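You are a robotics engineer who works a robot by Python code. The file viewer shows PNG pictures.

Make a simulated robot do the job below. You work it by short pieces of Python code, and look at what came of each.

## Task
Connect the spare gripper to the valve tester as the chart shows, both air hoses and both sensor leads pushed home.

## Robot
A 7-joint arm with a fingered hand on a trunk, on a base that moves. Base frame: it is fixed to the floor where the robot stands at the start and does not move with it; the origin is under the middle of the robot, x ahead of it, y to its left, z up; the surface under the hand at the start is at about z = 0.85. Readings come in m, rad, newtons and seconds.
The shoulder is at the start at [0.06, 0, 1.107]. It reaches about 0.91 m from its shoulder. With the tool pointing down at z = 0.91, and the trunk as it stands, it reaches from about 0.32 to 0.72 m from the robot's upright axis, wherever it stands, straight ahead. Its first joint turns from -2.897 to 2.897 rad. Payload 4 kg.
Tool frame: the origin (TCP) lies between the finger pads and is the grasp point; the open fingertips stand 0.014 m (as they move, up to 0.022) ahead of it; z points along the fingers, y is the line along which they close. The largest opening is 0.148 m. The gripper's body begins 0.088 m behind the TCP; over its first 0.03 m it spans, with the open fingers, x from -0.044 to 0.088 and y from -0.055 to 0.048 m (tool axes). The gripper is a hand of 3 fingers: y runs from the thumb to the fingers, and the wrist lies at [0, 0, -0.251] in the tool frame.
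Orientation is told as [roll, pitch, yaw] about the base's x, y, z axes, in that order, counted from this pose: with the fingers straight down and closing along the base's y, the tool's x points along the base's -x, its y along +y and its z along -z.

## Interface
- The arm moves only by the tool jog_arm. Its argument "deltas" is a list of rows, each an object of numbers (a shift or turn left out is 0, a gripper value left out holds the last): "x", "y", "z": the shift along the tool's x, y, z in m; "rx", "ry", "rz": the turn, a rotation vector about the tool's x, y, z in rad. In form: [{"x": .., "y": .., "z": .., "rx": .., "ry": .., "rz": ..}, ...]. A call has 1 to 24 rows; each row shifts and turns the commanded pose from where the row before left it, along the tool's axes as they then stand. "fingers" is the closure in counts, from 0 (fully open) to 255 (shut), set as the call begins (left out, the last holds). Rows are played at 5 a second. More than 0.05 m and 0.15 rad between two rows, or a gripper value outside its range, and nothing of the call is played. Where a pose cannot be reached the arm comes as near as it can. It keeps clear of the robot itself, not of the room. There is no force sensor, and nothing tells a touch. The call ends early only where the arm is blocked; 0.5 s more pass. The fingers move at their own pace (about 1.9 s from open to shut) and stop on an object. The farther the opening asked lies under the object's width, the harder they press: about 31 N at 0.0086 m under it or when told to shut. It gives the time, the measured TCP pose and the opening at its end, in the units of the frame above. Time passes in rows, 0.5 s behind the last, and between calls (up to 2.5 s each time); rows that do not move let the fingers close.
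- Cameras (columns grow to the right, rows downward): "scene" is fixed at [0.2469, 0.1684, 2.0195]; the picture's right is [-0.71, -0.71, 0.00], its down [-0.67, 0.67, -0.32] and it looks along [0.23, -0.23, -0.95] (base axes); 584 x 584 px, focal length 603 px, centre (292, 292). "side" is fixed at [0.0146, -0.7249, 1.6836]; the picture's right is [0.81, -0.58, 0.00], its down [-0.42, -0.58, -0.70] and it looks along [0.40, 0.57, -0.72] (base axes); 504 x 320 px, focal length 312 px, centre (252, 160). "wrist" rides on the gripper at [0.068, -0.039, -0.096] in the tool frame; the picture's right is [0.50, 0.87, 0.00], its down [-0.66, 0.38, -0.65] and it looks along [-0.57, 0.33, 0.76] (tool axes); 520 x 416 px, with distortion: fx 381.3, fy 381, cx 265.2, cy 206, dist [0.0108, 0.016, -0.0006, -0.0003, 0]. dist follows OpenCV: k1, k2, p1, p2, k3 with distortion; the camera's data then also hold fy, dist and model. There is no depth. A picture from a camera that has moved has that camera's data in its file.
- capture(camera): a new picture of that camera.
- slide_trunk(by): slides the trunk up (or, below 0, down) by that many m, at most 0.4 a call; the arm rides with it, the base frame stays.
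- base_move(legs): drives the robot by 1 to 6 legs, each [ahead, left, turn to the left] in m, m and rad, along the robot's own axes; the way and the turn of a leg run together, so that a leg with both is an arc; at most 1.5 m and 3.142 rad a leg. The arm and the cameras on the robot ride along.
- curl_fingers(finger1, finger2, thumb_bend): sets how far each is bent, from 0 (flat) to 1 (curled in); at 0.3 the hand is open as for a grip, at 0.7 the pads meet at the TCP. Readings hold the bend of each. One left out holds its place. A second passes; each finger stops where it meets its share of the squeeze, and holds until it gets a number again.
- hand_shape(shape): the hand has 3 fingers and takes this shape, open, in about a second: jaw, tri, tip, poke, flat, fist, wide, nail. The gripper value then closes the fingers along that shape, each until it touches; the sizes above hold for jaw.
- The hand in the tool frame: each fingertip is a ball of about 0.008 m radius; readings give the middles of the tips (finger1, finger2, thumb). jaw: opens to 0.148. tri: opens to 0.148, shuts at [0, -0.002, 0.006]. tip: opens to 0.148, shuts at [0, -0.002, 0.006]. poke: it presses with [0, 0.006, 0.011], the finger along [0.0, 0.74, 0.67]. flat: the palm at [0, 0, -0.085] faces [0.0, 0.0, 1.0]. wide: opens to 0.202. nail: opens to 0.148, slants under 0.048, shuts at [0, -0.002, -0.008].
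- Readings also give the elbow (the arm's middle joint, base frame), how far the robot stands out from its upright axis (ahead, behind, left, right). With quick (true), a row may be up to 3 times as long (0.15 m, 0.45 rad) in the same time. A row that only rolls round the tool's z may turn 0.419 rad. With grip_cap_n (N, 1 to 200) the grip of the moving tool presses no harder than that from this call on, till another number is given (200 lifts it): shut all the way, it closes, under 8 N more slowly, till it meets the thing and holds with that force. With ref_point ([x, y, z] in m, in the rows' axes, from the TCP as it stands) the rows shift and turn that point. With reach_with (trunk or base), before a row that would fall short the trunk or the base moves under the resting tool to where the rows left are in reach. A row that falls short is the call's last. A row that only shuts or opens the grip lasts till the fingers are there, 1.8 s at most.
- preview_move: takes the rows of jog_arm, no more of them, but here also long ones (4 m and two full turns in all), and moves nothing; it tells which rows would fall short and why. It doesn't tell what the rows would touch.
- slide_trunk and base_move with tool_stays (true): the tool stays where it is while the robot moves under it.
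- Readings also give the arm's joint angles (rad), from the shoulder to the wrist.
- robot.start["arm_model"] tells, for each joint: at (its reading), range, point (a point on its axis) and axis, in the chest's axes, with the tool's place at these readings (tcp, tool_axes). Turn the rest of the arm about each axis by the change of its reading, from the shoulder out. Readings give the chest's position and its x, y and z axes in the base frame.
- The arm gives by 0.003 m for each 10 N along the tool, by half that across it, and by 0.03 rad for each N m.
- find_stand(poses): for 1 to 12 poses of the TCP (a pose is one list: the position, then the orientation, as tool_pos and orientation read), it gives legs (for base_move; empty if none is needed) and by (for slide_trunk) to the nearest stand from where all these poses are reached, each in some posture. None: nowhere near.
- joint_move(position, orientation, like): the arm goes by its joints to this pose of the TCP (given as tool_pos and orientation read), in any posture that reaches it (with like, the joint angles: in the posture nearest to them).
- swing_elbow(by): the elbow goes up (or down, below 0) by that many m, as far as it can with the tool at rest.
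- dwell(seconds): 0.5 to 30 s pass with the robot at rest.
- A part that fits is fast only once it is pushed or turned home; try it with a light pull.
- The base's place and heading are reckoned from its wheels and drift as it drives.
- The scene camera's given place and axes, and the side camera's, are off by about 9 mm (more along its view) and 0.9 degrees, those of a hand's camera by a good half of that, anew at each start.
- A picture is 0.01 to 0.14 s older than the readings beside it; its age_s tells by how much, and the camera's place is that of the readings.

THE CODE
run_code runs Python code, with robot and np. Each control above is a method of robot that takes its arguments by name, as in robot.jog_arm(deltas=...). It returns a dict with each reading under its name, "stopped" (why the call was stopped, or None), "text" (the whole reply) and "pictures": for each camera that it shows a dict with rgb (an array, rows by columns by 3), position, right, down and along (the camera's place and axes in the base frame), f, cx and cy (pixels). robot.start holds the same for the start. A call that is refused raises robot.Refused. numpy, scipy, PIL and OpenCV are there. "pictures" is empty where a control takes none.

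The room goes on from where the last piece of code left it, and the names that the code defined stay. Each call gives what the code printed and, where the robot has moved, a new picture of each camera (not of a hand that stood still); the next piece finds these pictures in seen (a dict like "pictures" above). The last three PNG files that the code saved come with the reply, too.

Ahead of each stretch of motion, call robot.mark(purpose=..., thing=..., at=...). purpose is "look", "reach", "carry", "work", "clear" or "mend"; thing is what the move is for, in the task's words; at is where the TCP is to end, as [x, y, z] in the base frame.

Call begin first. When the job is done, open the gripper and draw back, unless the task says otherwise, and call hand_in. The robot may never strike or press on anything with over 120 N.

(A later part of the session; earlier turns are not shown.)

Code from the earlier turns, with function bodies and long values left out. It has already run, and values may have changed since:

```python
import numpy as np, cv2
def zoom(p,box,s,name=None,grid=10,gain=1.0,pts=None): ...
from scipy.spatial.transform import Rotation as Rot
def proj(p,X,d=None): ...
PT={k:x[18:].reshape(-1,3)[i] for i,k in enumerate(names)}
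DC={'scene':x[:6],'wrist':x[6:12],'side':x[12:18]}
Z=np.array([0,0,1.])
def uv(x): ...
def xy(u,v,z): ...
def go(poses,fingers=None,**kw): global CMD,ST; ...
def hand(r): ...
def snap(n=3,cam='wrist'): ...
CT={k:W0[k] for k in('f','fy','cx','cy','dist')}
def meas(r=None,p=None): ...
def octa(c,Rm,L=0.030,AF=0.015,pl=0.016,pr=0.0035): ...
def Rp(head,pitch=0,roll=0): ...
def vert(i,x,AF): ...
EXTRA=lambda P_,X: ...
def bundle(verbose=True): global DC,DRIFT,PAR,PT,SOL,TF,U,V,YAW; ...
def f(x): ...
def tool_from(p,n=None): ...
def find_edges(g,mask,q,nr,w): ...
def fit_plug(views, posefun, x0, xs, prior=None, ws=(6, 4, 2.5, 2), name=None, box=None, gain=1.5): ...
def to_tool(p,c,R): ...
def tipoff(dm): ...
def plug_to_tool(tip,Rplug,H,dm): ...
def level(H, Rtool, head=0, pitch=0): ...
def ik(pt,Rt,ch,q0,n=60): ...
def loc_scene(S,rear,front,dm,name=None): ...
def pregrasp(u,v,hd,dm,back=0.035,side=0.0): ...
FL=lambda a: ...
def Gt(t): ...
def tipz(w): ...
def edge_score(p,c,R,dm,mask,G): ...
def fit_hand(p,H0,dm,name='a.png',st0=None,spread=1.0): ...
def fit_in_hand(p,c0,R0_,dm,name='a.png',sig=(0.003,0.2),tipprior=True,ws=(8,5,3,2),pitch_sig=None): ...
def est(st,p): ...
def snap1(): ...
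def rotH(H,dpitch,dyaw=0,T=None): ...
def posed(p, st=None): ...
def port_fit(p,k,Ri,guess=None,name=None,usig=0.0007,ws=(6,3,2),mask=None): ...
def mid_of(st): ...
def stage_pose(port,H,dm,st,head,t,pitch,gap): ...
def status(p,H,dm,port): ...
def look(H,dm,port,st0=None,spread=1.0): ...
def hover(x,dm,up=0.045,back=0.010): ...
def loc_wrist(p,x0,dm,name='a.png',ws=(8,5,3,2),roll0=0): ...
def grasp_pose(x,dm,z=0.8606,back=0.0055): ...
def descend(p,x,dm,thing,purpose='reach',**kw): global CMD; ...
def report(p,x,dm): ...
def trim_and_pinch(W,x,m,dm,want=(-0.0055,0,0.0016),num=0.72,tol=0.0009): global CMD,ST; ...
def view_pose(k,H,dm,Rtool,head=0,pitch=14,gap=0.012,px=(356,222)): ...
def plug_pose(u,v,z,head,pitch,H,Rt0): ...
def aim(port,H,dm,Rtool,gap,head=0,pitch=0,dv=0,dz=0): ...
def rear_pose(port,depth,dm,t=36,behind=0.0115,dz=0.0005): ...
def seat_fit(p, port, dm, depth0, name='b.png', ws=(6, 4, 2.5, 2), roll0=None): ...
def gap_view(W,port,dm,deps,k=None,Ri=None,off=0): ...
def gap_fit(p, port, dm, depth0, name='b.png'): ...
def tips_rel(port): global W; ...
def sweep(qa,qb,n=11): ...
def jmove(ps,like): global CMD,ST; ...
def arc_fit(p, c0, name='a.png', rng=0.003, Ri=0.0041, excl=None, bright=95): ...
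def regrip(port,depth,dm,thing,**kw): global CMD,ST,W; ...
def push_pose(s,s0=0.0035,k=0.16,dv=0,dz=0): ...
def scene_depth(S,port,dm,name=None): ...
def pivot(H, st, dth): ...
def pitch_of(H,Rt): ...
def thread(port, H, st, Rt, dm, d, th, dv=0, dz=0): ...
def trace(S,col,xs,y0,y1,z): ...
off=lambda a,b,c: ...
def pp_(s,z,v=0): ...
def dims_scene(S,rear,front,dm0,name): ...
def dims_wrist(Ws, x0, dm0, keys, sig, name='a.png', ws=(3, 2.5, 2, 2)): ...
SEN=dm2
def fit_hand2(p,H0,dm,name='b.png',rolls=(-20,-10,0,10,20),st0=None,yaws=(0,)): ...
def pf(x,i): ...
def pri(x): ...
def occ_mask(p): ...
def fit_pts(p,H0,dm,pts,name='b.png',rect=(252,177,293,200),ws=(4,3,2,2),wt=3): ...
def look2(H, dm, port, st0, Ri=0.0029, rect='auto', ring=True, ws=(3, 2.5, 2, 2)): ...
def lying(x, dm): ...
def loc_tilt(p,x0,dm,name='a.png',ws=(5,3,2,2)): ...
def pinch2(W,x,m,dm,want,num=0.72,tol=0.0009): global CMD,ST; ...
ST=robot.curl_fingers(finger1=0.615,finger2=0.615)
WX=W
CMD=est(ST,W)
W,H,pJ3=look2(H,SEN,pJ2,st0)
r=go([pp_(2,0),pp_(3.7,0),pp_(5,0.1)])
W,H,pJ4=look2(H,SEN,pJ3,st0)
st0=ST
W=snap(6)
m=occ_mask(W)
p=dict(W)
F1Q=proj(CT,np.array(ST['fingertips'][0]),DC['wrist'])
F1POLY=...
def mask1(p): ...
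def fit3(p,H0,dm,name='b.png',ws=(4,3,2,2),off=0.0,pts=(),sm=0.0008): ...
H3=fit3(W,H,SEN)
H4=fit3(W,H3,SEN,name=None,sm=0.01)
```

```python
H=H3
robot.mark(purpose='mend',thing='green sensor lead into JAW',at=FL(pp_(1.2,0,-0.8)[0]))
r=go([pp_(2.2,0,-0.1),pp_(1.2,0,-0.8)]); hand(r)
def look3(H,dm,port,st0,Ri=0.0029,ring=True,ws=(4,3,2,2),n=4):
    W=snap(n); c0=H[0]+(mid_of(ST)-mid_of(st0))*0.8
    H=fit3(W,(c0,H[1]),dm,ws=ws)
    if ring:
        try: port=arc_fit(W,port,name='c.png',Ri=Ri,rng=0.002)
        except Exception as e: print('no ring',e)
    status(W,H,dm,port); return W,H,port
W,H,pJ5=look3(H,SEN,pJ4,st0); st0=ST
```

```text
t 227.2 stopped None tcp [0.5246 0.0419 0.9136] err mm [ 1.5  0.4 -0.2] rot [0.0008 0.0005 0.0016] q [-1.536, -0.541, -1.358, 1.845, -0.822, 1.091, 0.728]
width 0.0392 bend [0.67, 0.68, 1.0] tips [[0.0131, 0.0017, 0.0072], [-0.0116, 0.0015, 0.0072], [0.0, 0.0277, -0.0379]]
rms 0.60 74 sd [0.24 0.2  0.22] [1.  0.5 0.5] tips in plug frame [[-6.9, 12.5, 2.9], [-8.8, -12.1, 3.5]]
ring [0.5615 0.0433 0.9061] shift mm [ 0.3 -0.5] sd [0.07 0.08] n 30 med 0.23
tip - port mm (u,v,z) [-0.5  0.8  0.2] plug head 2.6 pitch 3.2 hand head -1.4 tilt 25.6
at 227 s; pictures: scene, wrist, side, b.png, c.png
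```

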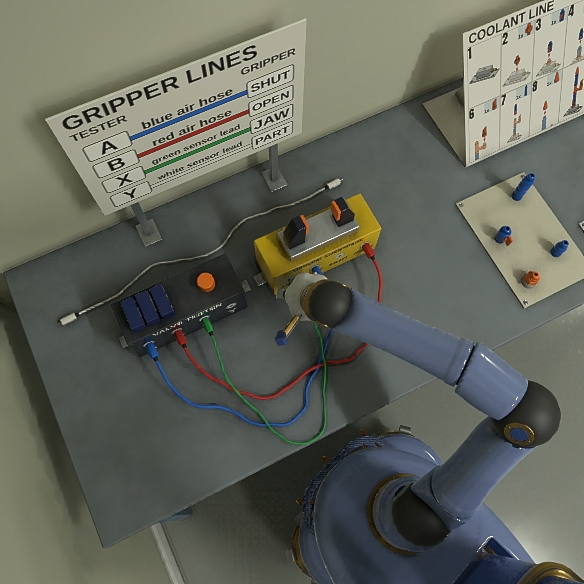

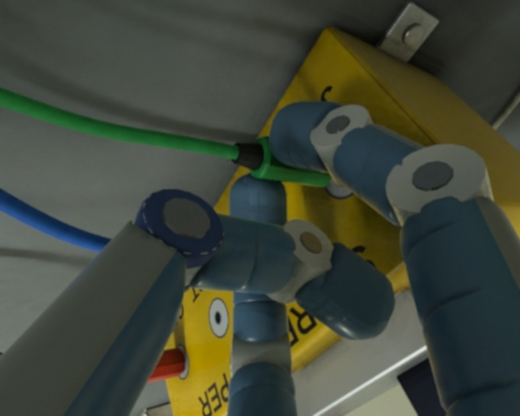

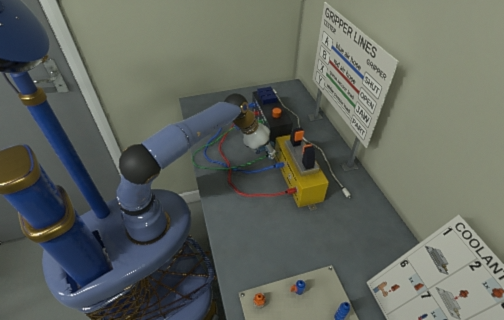

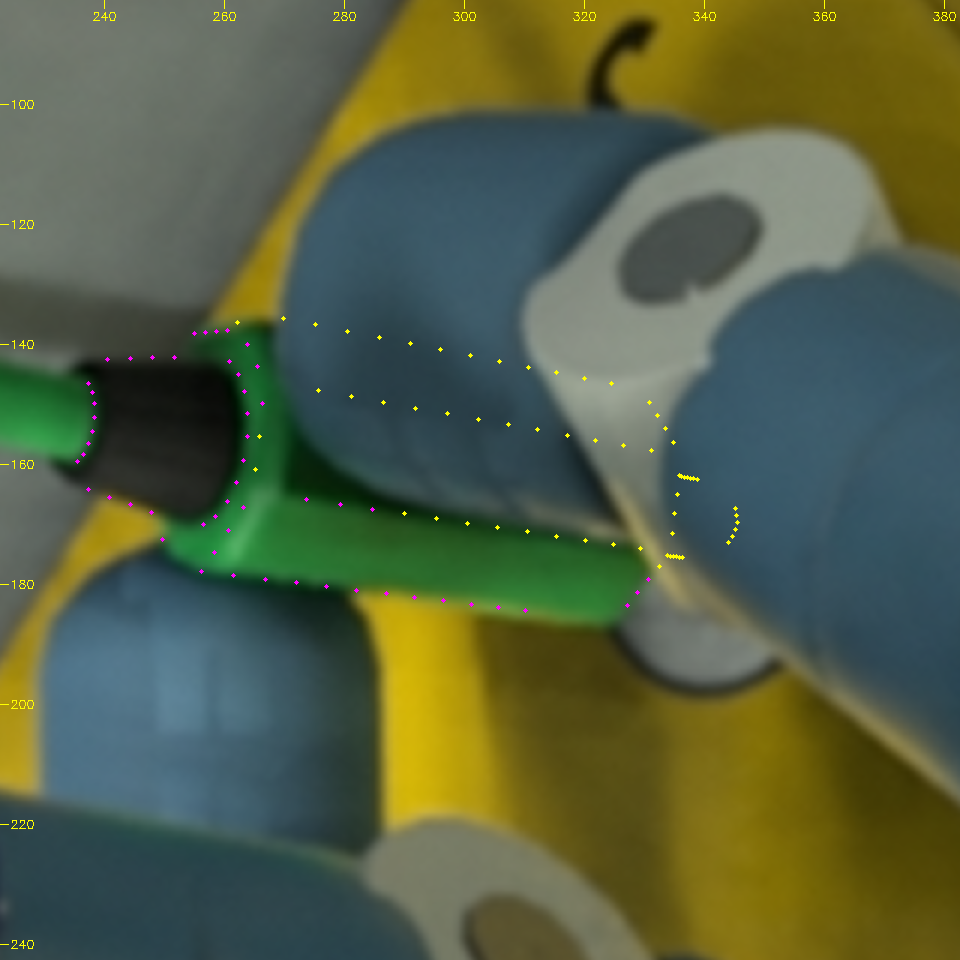

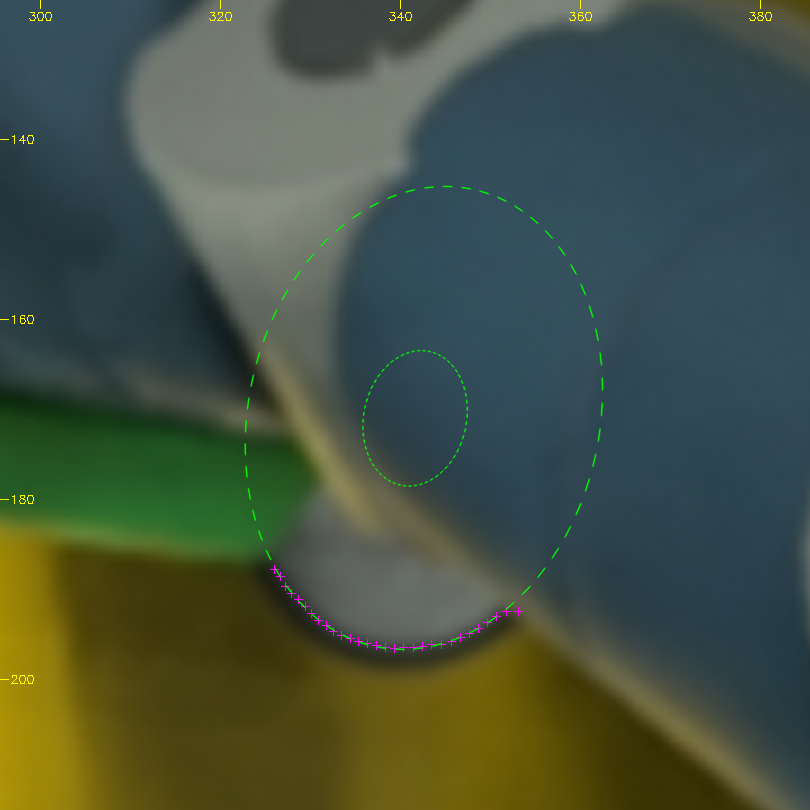

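```python
robot.mark(purpose='work',thing='green sensor lead into JAW',at=FL(pp_(6.5,0.4,-1.2)[0]))
r=go([pp_(1.6,0.1,-1.3),pp_(3.2,0.2,-1.3),pp_(5,0.3,-1.2),pp_(6.5,0.5,-1.1)]); hand(r)
W,H,pJ6=look3(H,SEN,pJ5,st0); st0=ST
```

```text
t 228.2 stopped None tcp [0.5265 0.0412 0.9138] err mm [-1.9  0.  -0.5] rot [0.0029 0.0024 0.0016] q [-1.555, -0.543, -1.377, 1.831, -0.82, 1.094, 0.723]
width 0.0396 bend [0.68, 0.68, 1.0] tips [[0.0131, -0.0009, 0.0066], [-0.0121, 0.0016, 0.0079], [0.0, 0.0277, -0.0379]]
rms 0.65 75 sd [0.24 0.2  0.23] [0.8 0.6 0.6] tips in plug frame [[-7.7, 12.9, 3.0], [-7.3, -12.5, 2.8]]
ring [0.5615 0.0433 0.9061] shift mm [ 0.  -0.1] sd [0.07 0.08] n 30 med 0.13
tip - port mm (u,v,z) [0.8 0.9 0.5] plug head 4.2 pitch 3.7 hand head -1.5 tilt 25.4
at 228 s; pictures: scene, wrist, side, b.png, c.png
```

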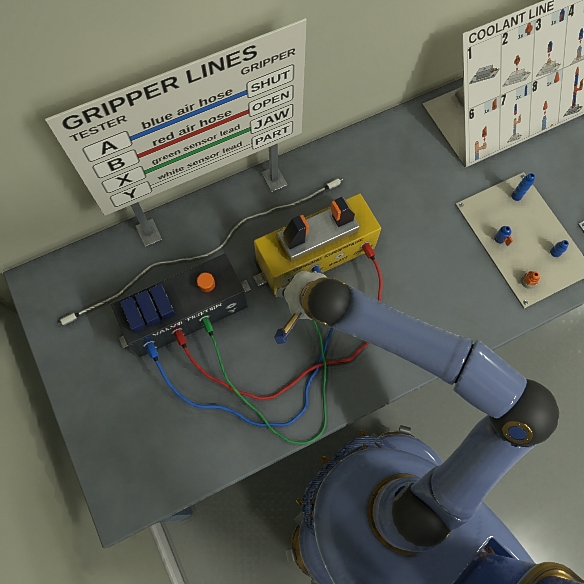

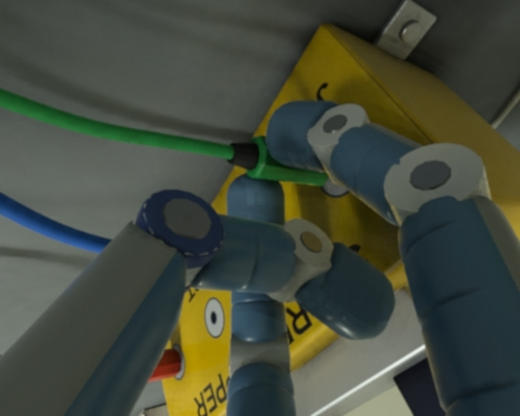

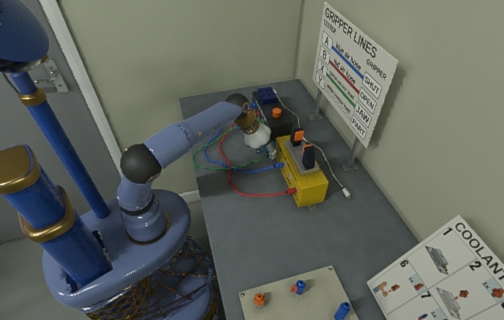

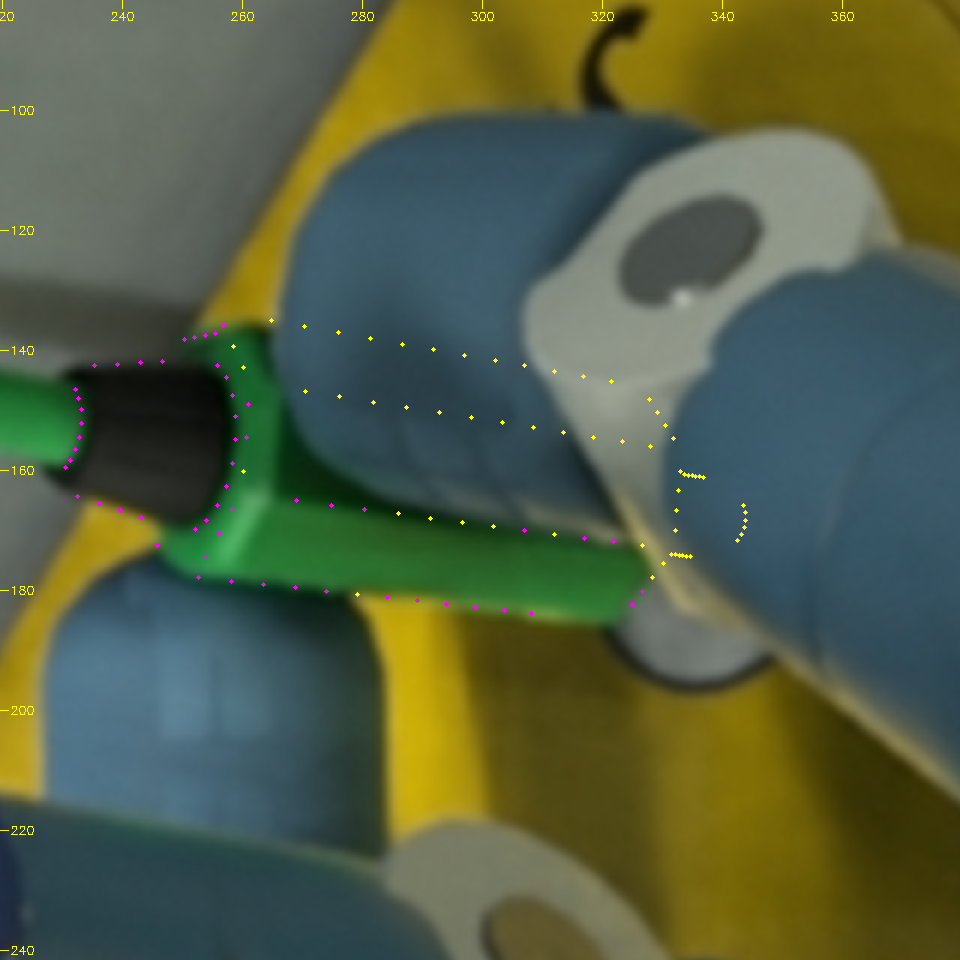

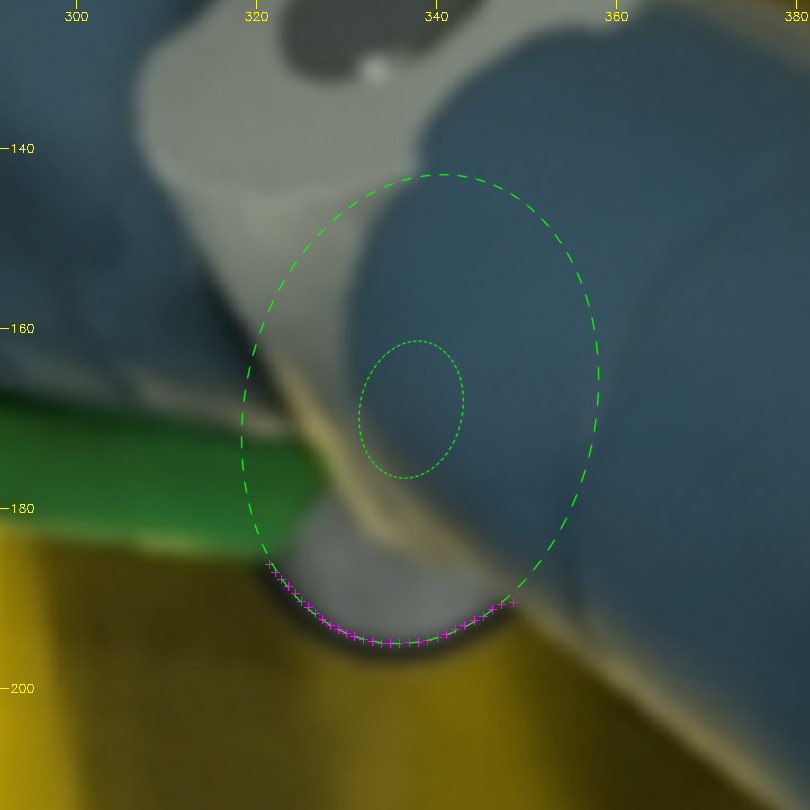

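```python
robot.mark(purpose='work',thing='green sensor lead into JAW',at=FL(pp_(9,1.6,1.2)[0]))
r=go([pp_(6.8,1.0,0.2),pp_(7.6,1.4,1.0),pp_(8.8,1.7,1.2)]); hand(r)
W,H,pJ7=look3(H,SEN,pJ6,st0); st0=ST
```

```text
t 229.0 stopped None tcp [0.5269 0.0423 0.9146] err mm [-3.8 -1.2 -0.9] rot [-0.0001  0.0035  0.0016] q [-1.56, -0.541, -1.379, 1.826, -0.819, 1.098, 0.721]
width 0.0398 bend [0.68, 0.68, 1.0] tips [[0.0131, -0.0009, 0.0066], [-0.0121, 0.0016, 0.0079], [0.0, 0.0277, -0.0379]]
rms 0.63 79 sd [0.23 0.19 0.23] [0.8 0.5 0.5] tips in plug frame [[-7.4, 12.7, 3.0], [-6.3, -12.6, 2.8]]
ring [0.5615 0.0434 0.9056] shift mm [ 0.1 -0.4] sd [0.08 0.09] n 24 med 0.02
tip - port mm (u,v,z) [0.8 1.  0.6] plug head 2.4 pitch 1.2 hand head -1.4 tilt 25.4
at 229 s; pictures: scene, wrist, side, b.png, c.png
```

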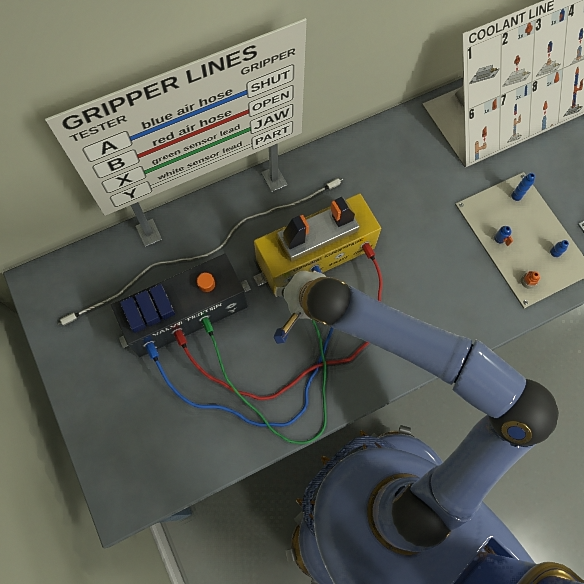

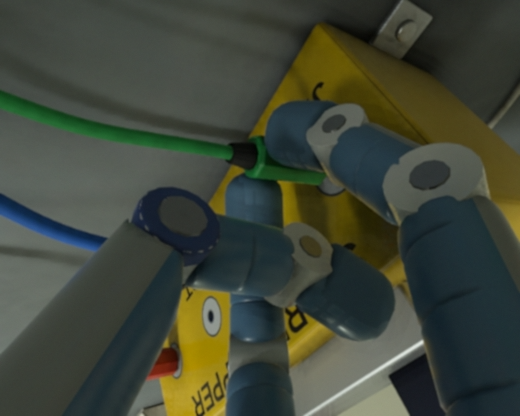

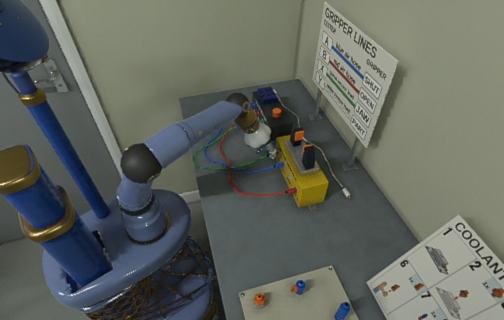

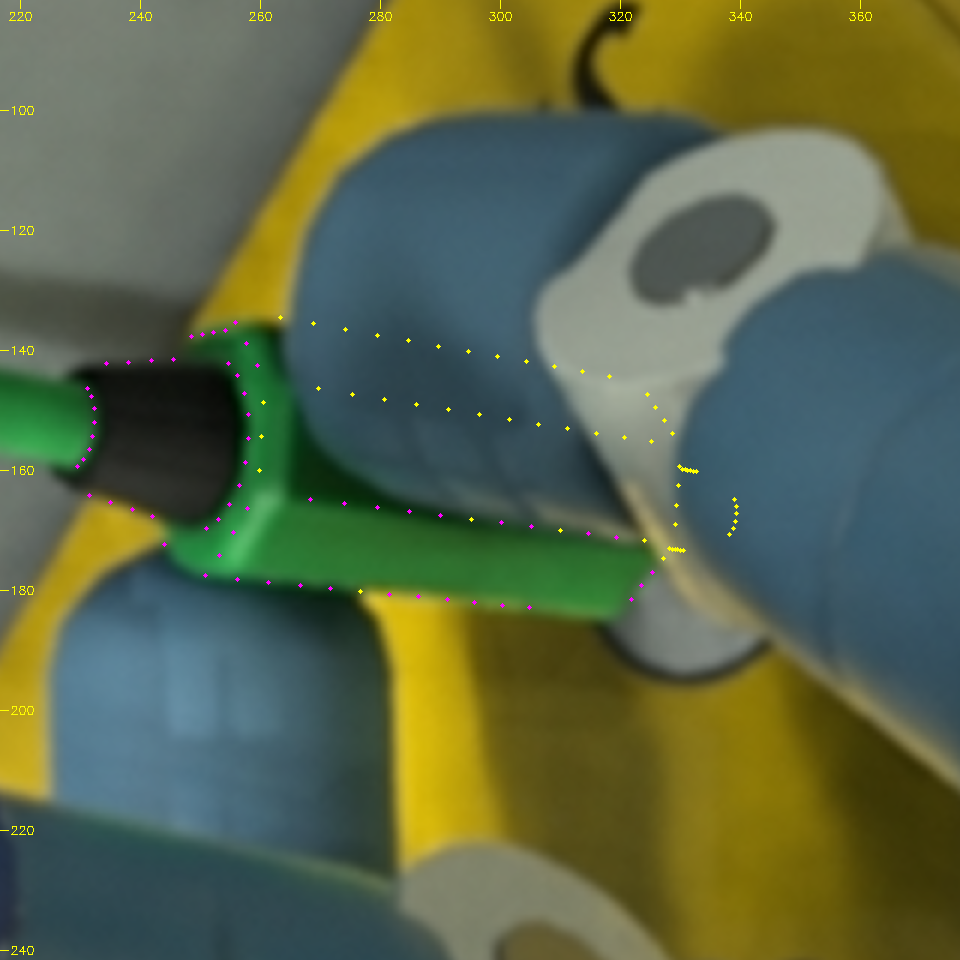

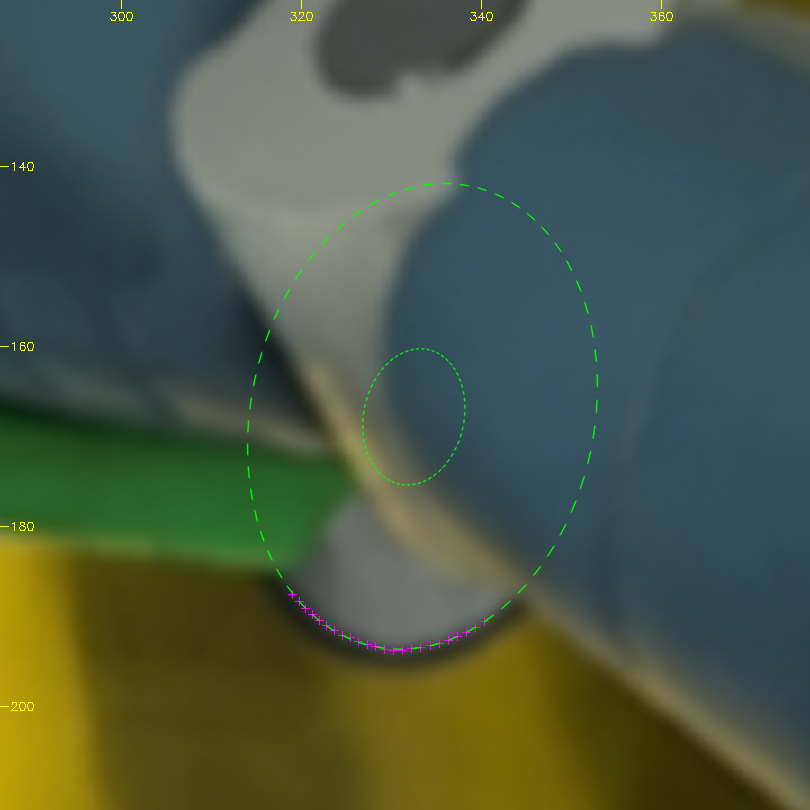

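```python
robot.mark(purpose='work',thing='green sensor lead into JAW',at=FL(pp_(11.5,2.0,2.0)[0]))
r=go([pp_(10.2,1.9,1.8),pp_(11.5,2.0,2.0)]); hand(r)
W,H,pJ8=look3(H,SEN,pJ7,st0); st0=ST
```

```text
t 229.6 stopped None tcp [0.5298 0.0439 0.9162] err mm [-3.6 -0.4  0.4] rot [-0.0001  0.0045  0.0006] q [-1.581, -0.538, -1.395, 1.812, -0.817, 1.103, 0.719]
width 0.0399 bend [0.68, 0.69, 1.0] tips [[0.0123, -0.0001, 0.007], [-0.0115, -0.0008, 0.0069], [0.0, 0.0277, -0.0379]]
rms 0.63 90 sd [0.26 0.2  0.23] [0.6 0.5 0.4] tips in plug frame [[-6.1, 12.1, 2.2], [-6.7, -11.6, 3.6]]
ring [0.5615 0.043  0.906 ] shift mm [-0.4  0.4] sd [0.16 0.09] n 18 med 0.02
tip - port mm (u,v,z) [1.9 1.  1. ] plug head -1.5 pitch -0.1 hand head -1.4 tilt 25.3
at 230 s; pictures: scene, wrist, side, b.png, c.png
```

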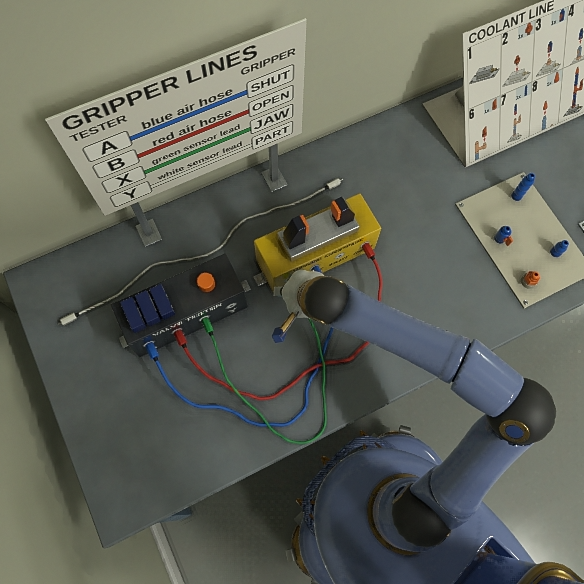

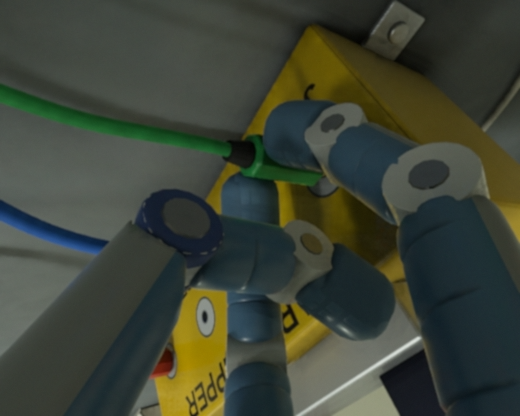

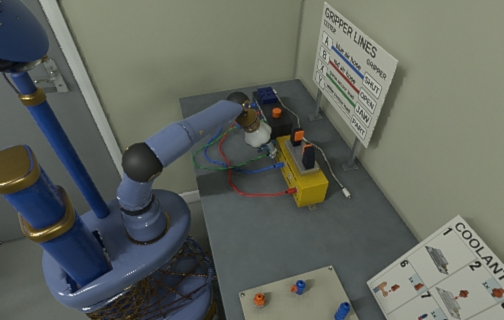

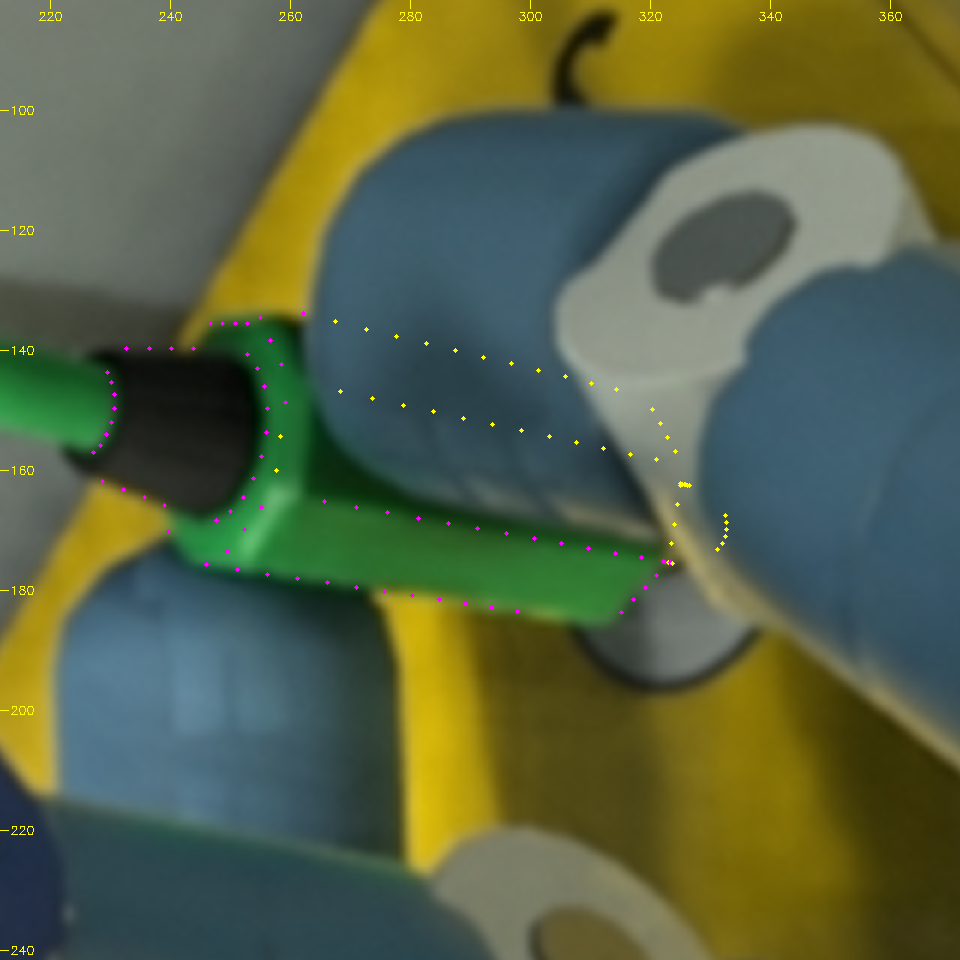

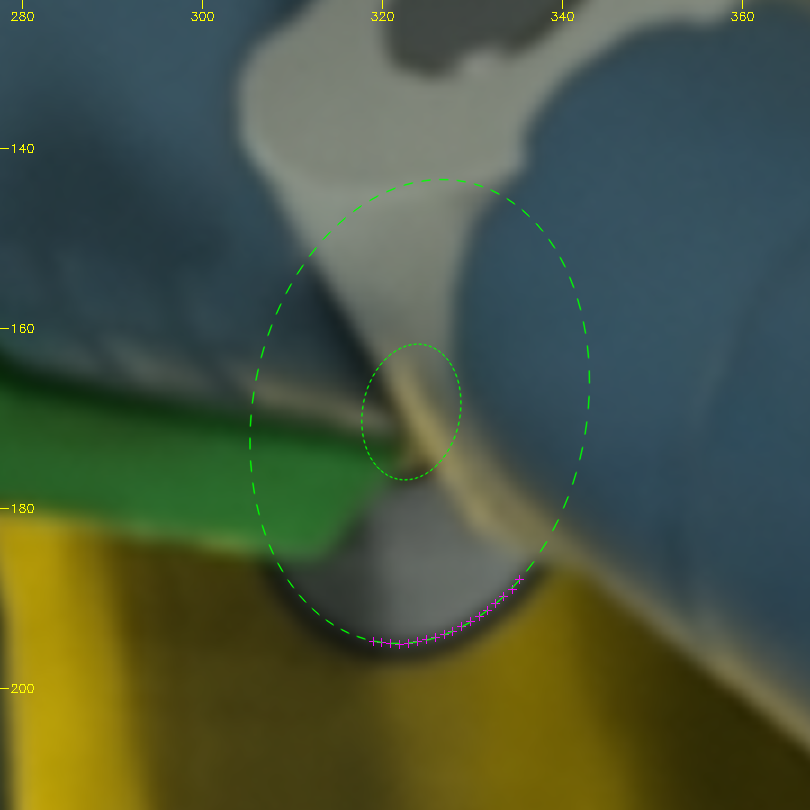

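```python
pJ=xy(0.5615,0.0433,0.9061)
res=regrip(pJ,0.003,SEN,'green sensor lead into JAW',dz=0.0005); print(res)
```

```text
width 0.0375 bend [0.61, 0.61, 1.0] tips [[0.0219, 0.0121, 0.0064], [-0.0219, 0.0116, 0.0063], [0.0002, 0.028, -0.0386]]
depth mm 2.3 of 10.2 dv,dz [ 0.7 -0.1] head,pitch,roll [-1.8 -1.1  3.4] rms 0.74 151 score 3.13
t 232.0 stopped None tcp [0.5063 0.0407 0.9079] err mm [ 2.  -2.6 -1.4] rot [-0.004  -0.0007  0.0047] q [-1.246, -0.532, -1.119, 2.089, -0.97, 0.867, 0.864]
width 0.0363 bend [0.7, 0.7, 1.0] tips [[0.0082, 0.0034, 0.0059], [-0.0062, 0.0029, 0.0057], [-0.0004, 0.0283, -0.0375]]
tips - port [[-48.5, 6.9, -0.1], [-49.0, -7.5, -0.2]] tip y 3.1
depth mm 2.3 of 10.2 dv,dz [0. 0.] head,pitch,roll [ 0.  0. 15.] rms 0.00 36 score 0.87
(array([-0.0488, -0.0003, -0.0001]), array([ 0.0023,  0.    ,  0.    ,  0.    ,  0.    , 15.    ]))
at 233 s; pictures: scene, wrist, side, c.png, b.png
```

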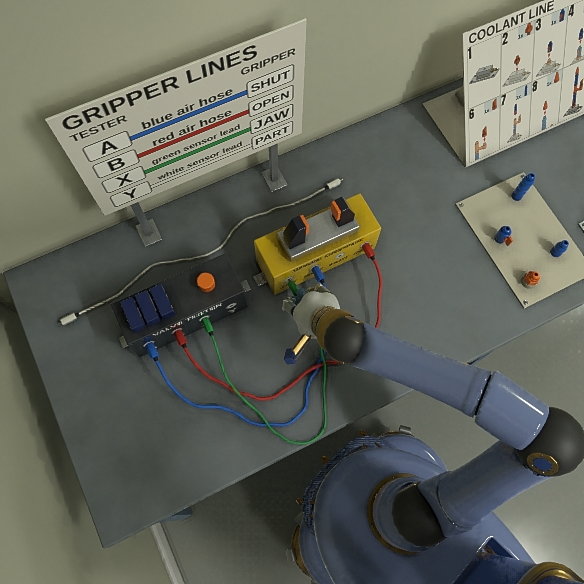

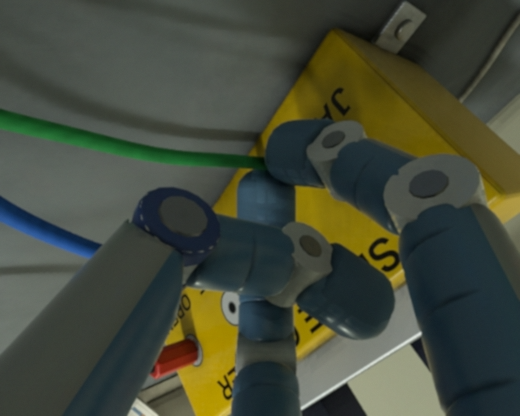

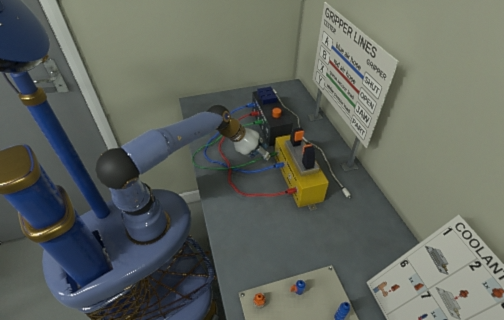

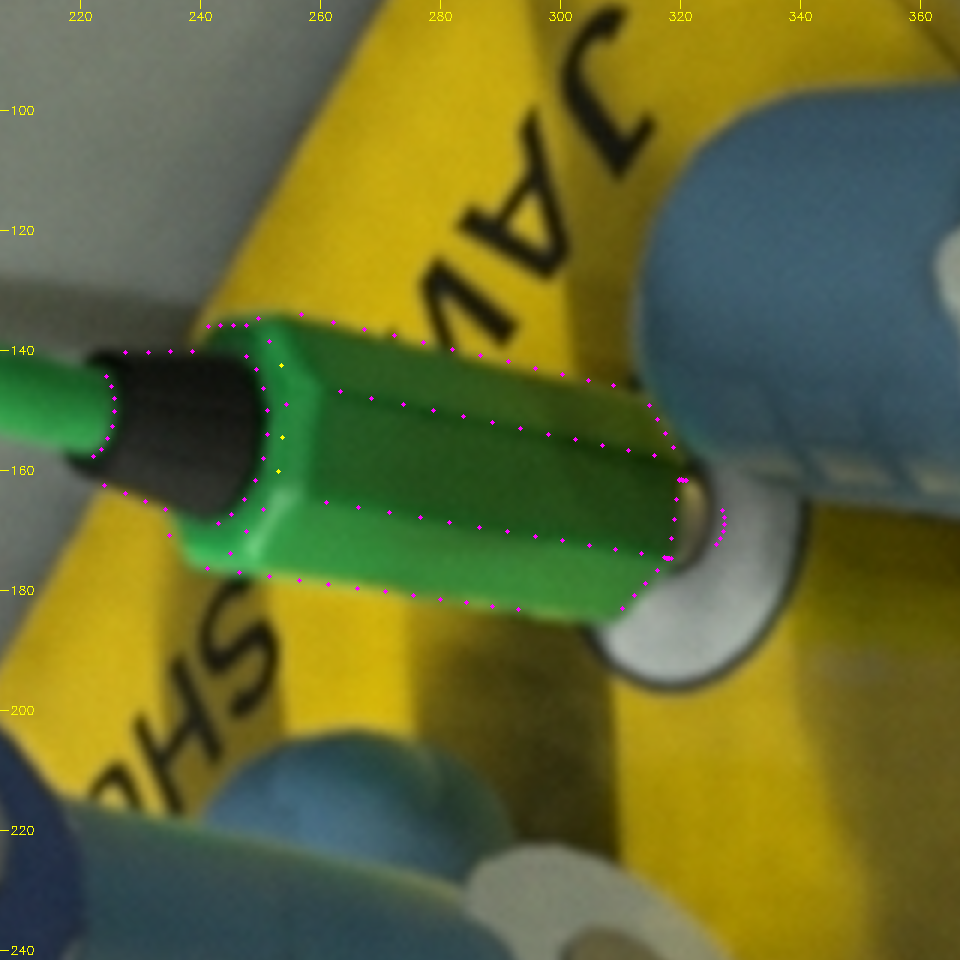

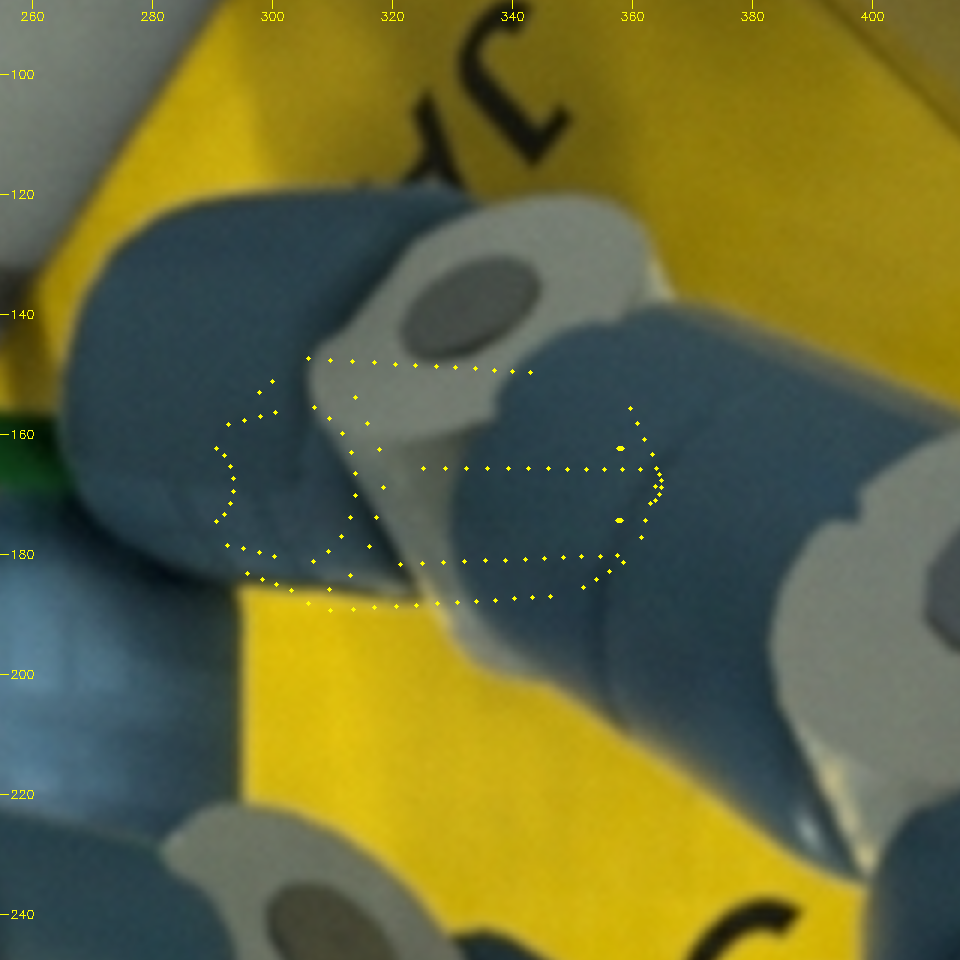

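```python
CMD=est(ST,W); N0=CMD
ks=[pp_(3,1.2,0.5),pp_(6,1.8,0.8),pp_(9,2.0,0.8),pp_(12,2.2,0.8),pp_(14.5,2.3,0.8),pp_(16,2.4,0.8)]
robot.mark(purpose='work',thing='press green sensor lead home in JAW',at=FL(ks[-1][0]))
r=go(ks); CMD=ks[-1]; hand(r); m=tips_rel(pJ)
zoom(W,(200,100,400,250),5,'a.png',grid=10,gain=1.5)
```

```text
t 235.0 stopped None tcp [0.5191 0.0439 0.9123] err mm [-3.7  1.2  1.1] rot [-0.0031  0.0064 -0.0008] q [-1.309, -0.506, -1.187, 2.039, -0.946, 0.864, 0.836]
width 0.0391 bend [0.71, 0.71, 1.0] tips [[0.0074, -0.001, 0.0046], [-0.0084, -0.0017, 0.0052], [0.0003, 0.0286, -0.0401]]
tips - port [[-41.0, 7.8, 1.7], [-41.2, -8.0, 0.8]] tip y -1.4
at 235 s; pictures: scene, wrist, side, a.png
```

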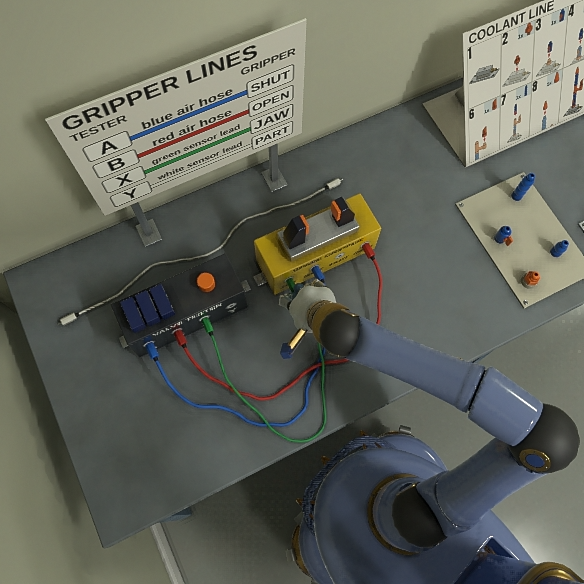

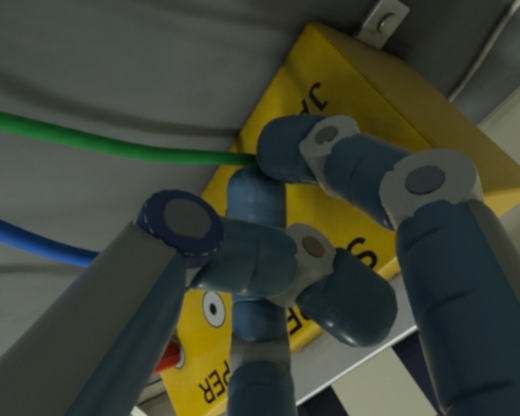

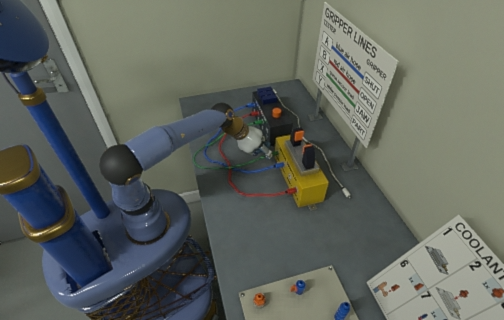

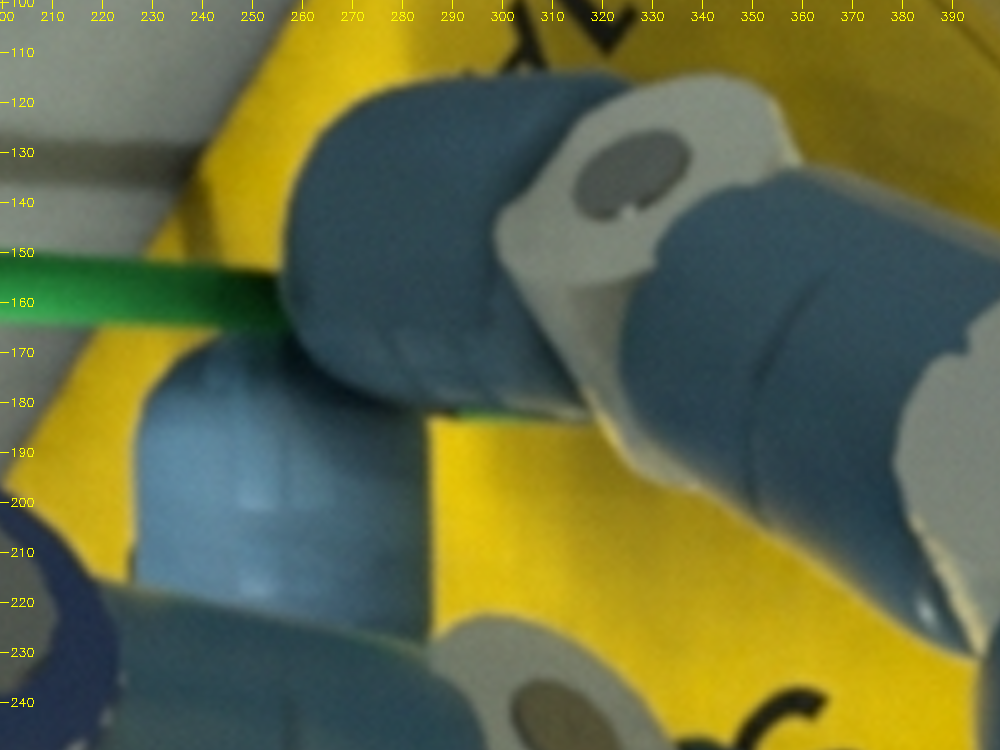

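```python
ks=[pp_(18.5,2.8,0.6),pp_(20.5,3.1,0.6)]
robot.mark(purpose='work',thing='press green sensor lead home in JAW',at=FL(ks[-1][0]))
r=go(ks); CMD=ks[-1]; m=tips_rel(pJ)
ks=[pp_(15,2.0,0.5),pp_(9,0.5,0.4),pp_(5.5,-0.3,0.3)]
robot.mark(purpose='work',thing='light pull on green sensor lead in JAW',at=FL(ks[-1][0]))
r=go(ks); CMD=ks[-1]; m=tips_rel(pJ)
ST=robot.curl_fingers(finger1=0.615,finger2=0.615); hand(ST)
W=snap(3); xs=gap_fit(W,pJ,SEN,0.008)
```

```text
t 235.9 stopped None tcp [0.5213 0.0424 0.9112] err mm [-6.  -0.2 -0.7] rot [-0.0021  0.0084  0.0002] q [-1.325, -0.504, -1.208, 2.026, -0.941, 0.864, 0.824]
tips - port [[-38.6, 8.3, 2.4], [-38.2, -8.2, 2.9]] tip y 0.0
t 237.0 stopped None tcp [0.5119 0.0401 0.9087] err mm [-0.4 -2.2  0.2] rot [-0.0011  0.0004  0.0013] q [-1.271, -0.525, -1.143, 2.068, -0.963, 0.867, 0.853]
tips - port [[-44.8, 6.5, 0.3], [-46.3, -8.1, 0.7]] tip y 1.3
width 0.0372 bend [0.61, 0.61, 1.0] tips [[0.0208, 0.0116, 0.0068], [-0.0212, 0.0118, 0.0061], [0.0003, 0.0289, -0.0386]]
depth mm 7.9 of 10.2 dv,dz [-0.7 -0.7] head,pitch,roll [-0.4  4.5  3.3] rms 0.69 109 score 2.68
GAP mm 3.0 +- 0.4 dv,dz [ 0.3 -0.4] head,pitch [0.6 4.2] ring pts 18 rms 0.76
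at 238 s; pictures: scene, wrist, side, b.png
```

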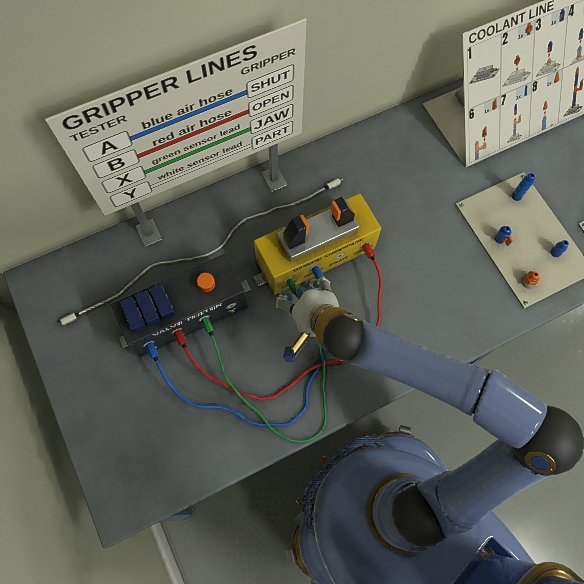

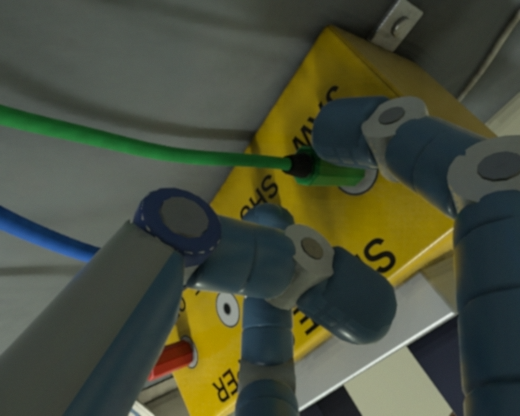

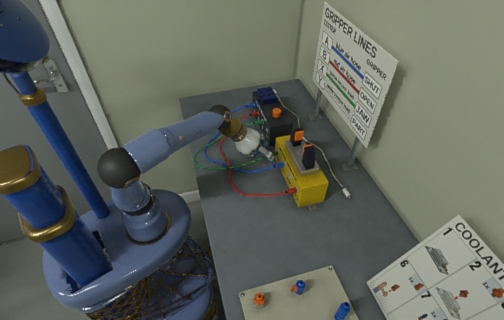

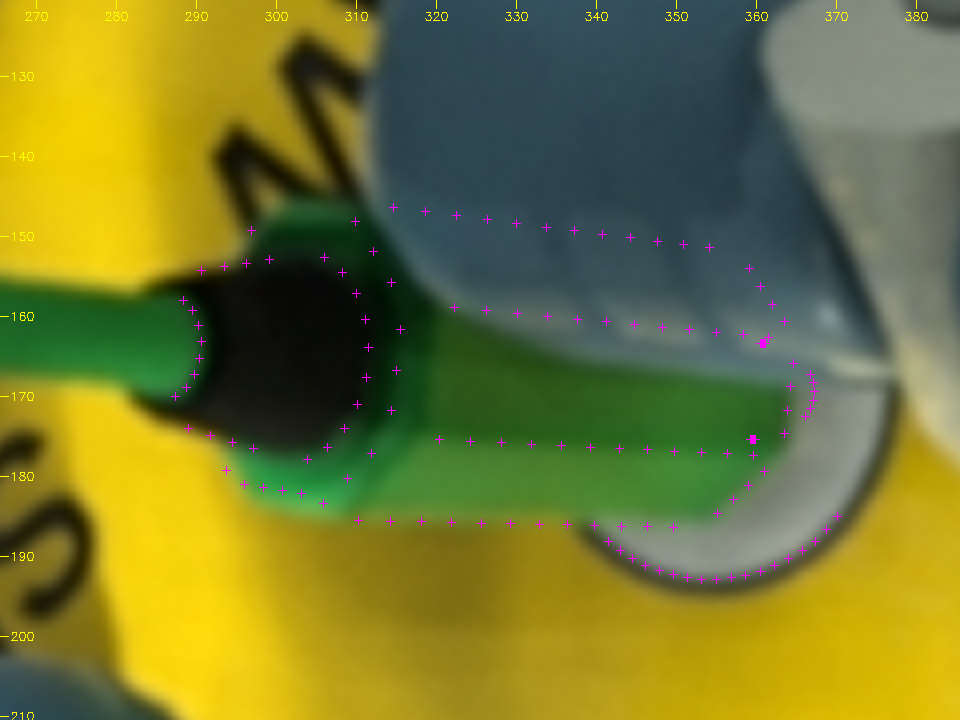

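```python
for k,v_ in list(globals().items()):
    if isinstance(v_,dict) and 'rgb' in v_ and 'st' in v_: print(k,v_['st']['t'],np.round(uv(np.array(v_['st']['tool_pos'])),3))
WJ=snap(10)
zoom(WJ,(275,130,385,205),9,'a.png',grid=5,gain=1.6)
```

```text
p 226.4 [0.525 0.042 0.915]
W0 0.0 [ 0.291 -0.162  1.253]
w 28.0 [0.415 0.311 0.892]
W1 3.5 [0.453 0.288 0.957]
W2 4.8 [0.453 0.288 0.957]
W3 6.1 [0.465 0.283 0.894]
W4 7.0 [0.465 0.283 0.895]
W5 8.0 [0.465 0.283 0.895]
W6 10.6 [0.463 0.308 0.867]
W7 12.4 [0.462 0.306 0.868]
W8 15.8 [0.51  0.352 0.907]
W9 24.1 [0.416 0.293 0.905]
W10 25.8 [0.414 0.309 0.864]
W11 26.7 [0.416 0.309 0.865]
W12 28.0 [0.415 0.311 0.892]
W13 30.0 [0.416 0.31  0.865]
W14 31.2 [0.415 0.311 0.866]
W15 32.3 [0.415 0.311 0.867]
W16 38.8 [0.429 0.283 0.908]
W17 40.3 [0.426 0.299 0.862]
W18 42.6 [0.426 0.3   0.866]
W19 44.0 [0.427 0.298 0.894]
W20 47.5 [0.507 0.356 0.905]
Wa 57.8 [0.513 0.346 0.899]
Wb 57.8 [0.513 0.346 0.899]
Wc 58.8 [0.523 0.343 0.902]
W 238.3 [0.51  0.042 0.908]
Wq 77.1 [ 0.538 -0.015  0.915]
Wprev 90.4 [ 0.512 -0.016  0.909]
WA 118.8 [0.511 0.343 0.908]
P_ 90.4 [ 0.512 -0.016  0.909]
WO 151.2 [ 0.508 -0.13   0.909]
WB 175.7 [0.507 0.285 0.908]
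Wg1 217.8 [ 0.285 -0.09   0.902]
Wg2 219.0 [ 0.285 -0.094  0.863]
Wg3 186.4 [0.519 0.224 0.907]
Wx1 202.2 [0.528 0.225 0.911]
Wx2 203.0 [0.528 0.226 0.911]
Wx3 203.9 [0.531 0.226 0.915]
Wa_ 208.2 [0.503 0.227 0.912]
WX 213.4 [0.51  0.226 0.91 ]
at 238 s; pictures: a.png
```

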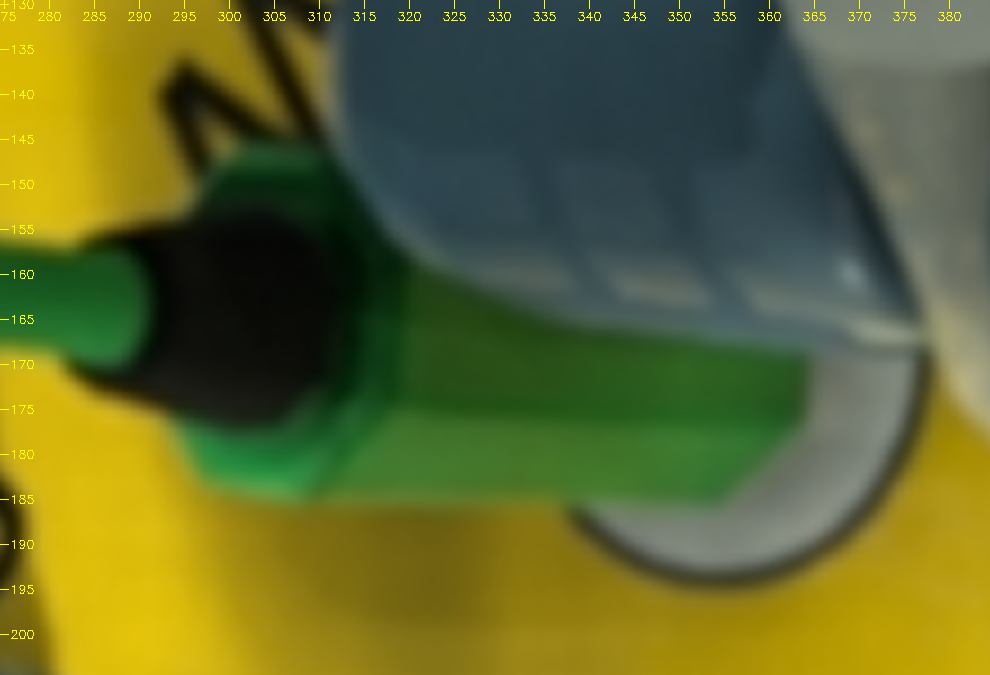

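```python
print(uv(PT['X']),uv(est(WX['st'],WX)[0]),uv(est(WJ['st'],WJ)[0]))
a=zoom(WX,(275,130,385,205),9,'a.png',grid=5,gain=1.6)
xs=gap_fit(WX,PT['X']+0.001*Z,SEN,0.008,name='b.png')
xs=gap_fit(WJ,pJ,SEN,0.008,name=None)
```

```text
[0.5615 0.227  0.9052] [0.5099 0.2265 0.9101] [0.5107 0.0423 0.9081]
depth mm 8.7 of 10.2 dv,dz [-0.1  0.2] head,pitch,roll [-1.   2.6 -3. ] rms 0.38 103 score 3.05
GAP mm 2.1 +- 0.5 dv,dz [-0.2  0.6] head,pitch [-1.8  2.8] ring pts 17 rms 0.57
depth mm 8.1 of 10.2 dv,dz [-0.8 -0.8] head,pitch,roll [-0.2  4.7  3.5] rms 0.66 107 score 2.68
GAP mm 3.0 +- 0.4 dv,dz [ 0.3 -0.4] head,pitch [0.7 4.2] ring pts 18 rms 0.75
at 238 s; pictures: a.png, b.png
```

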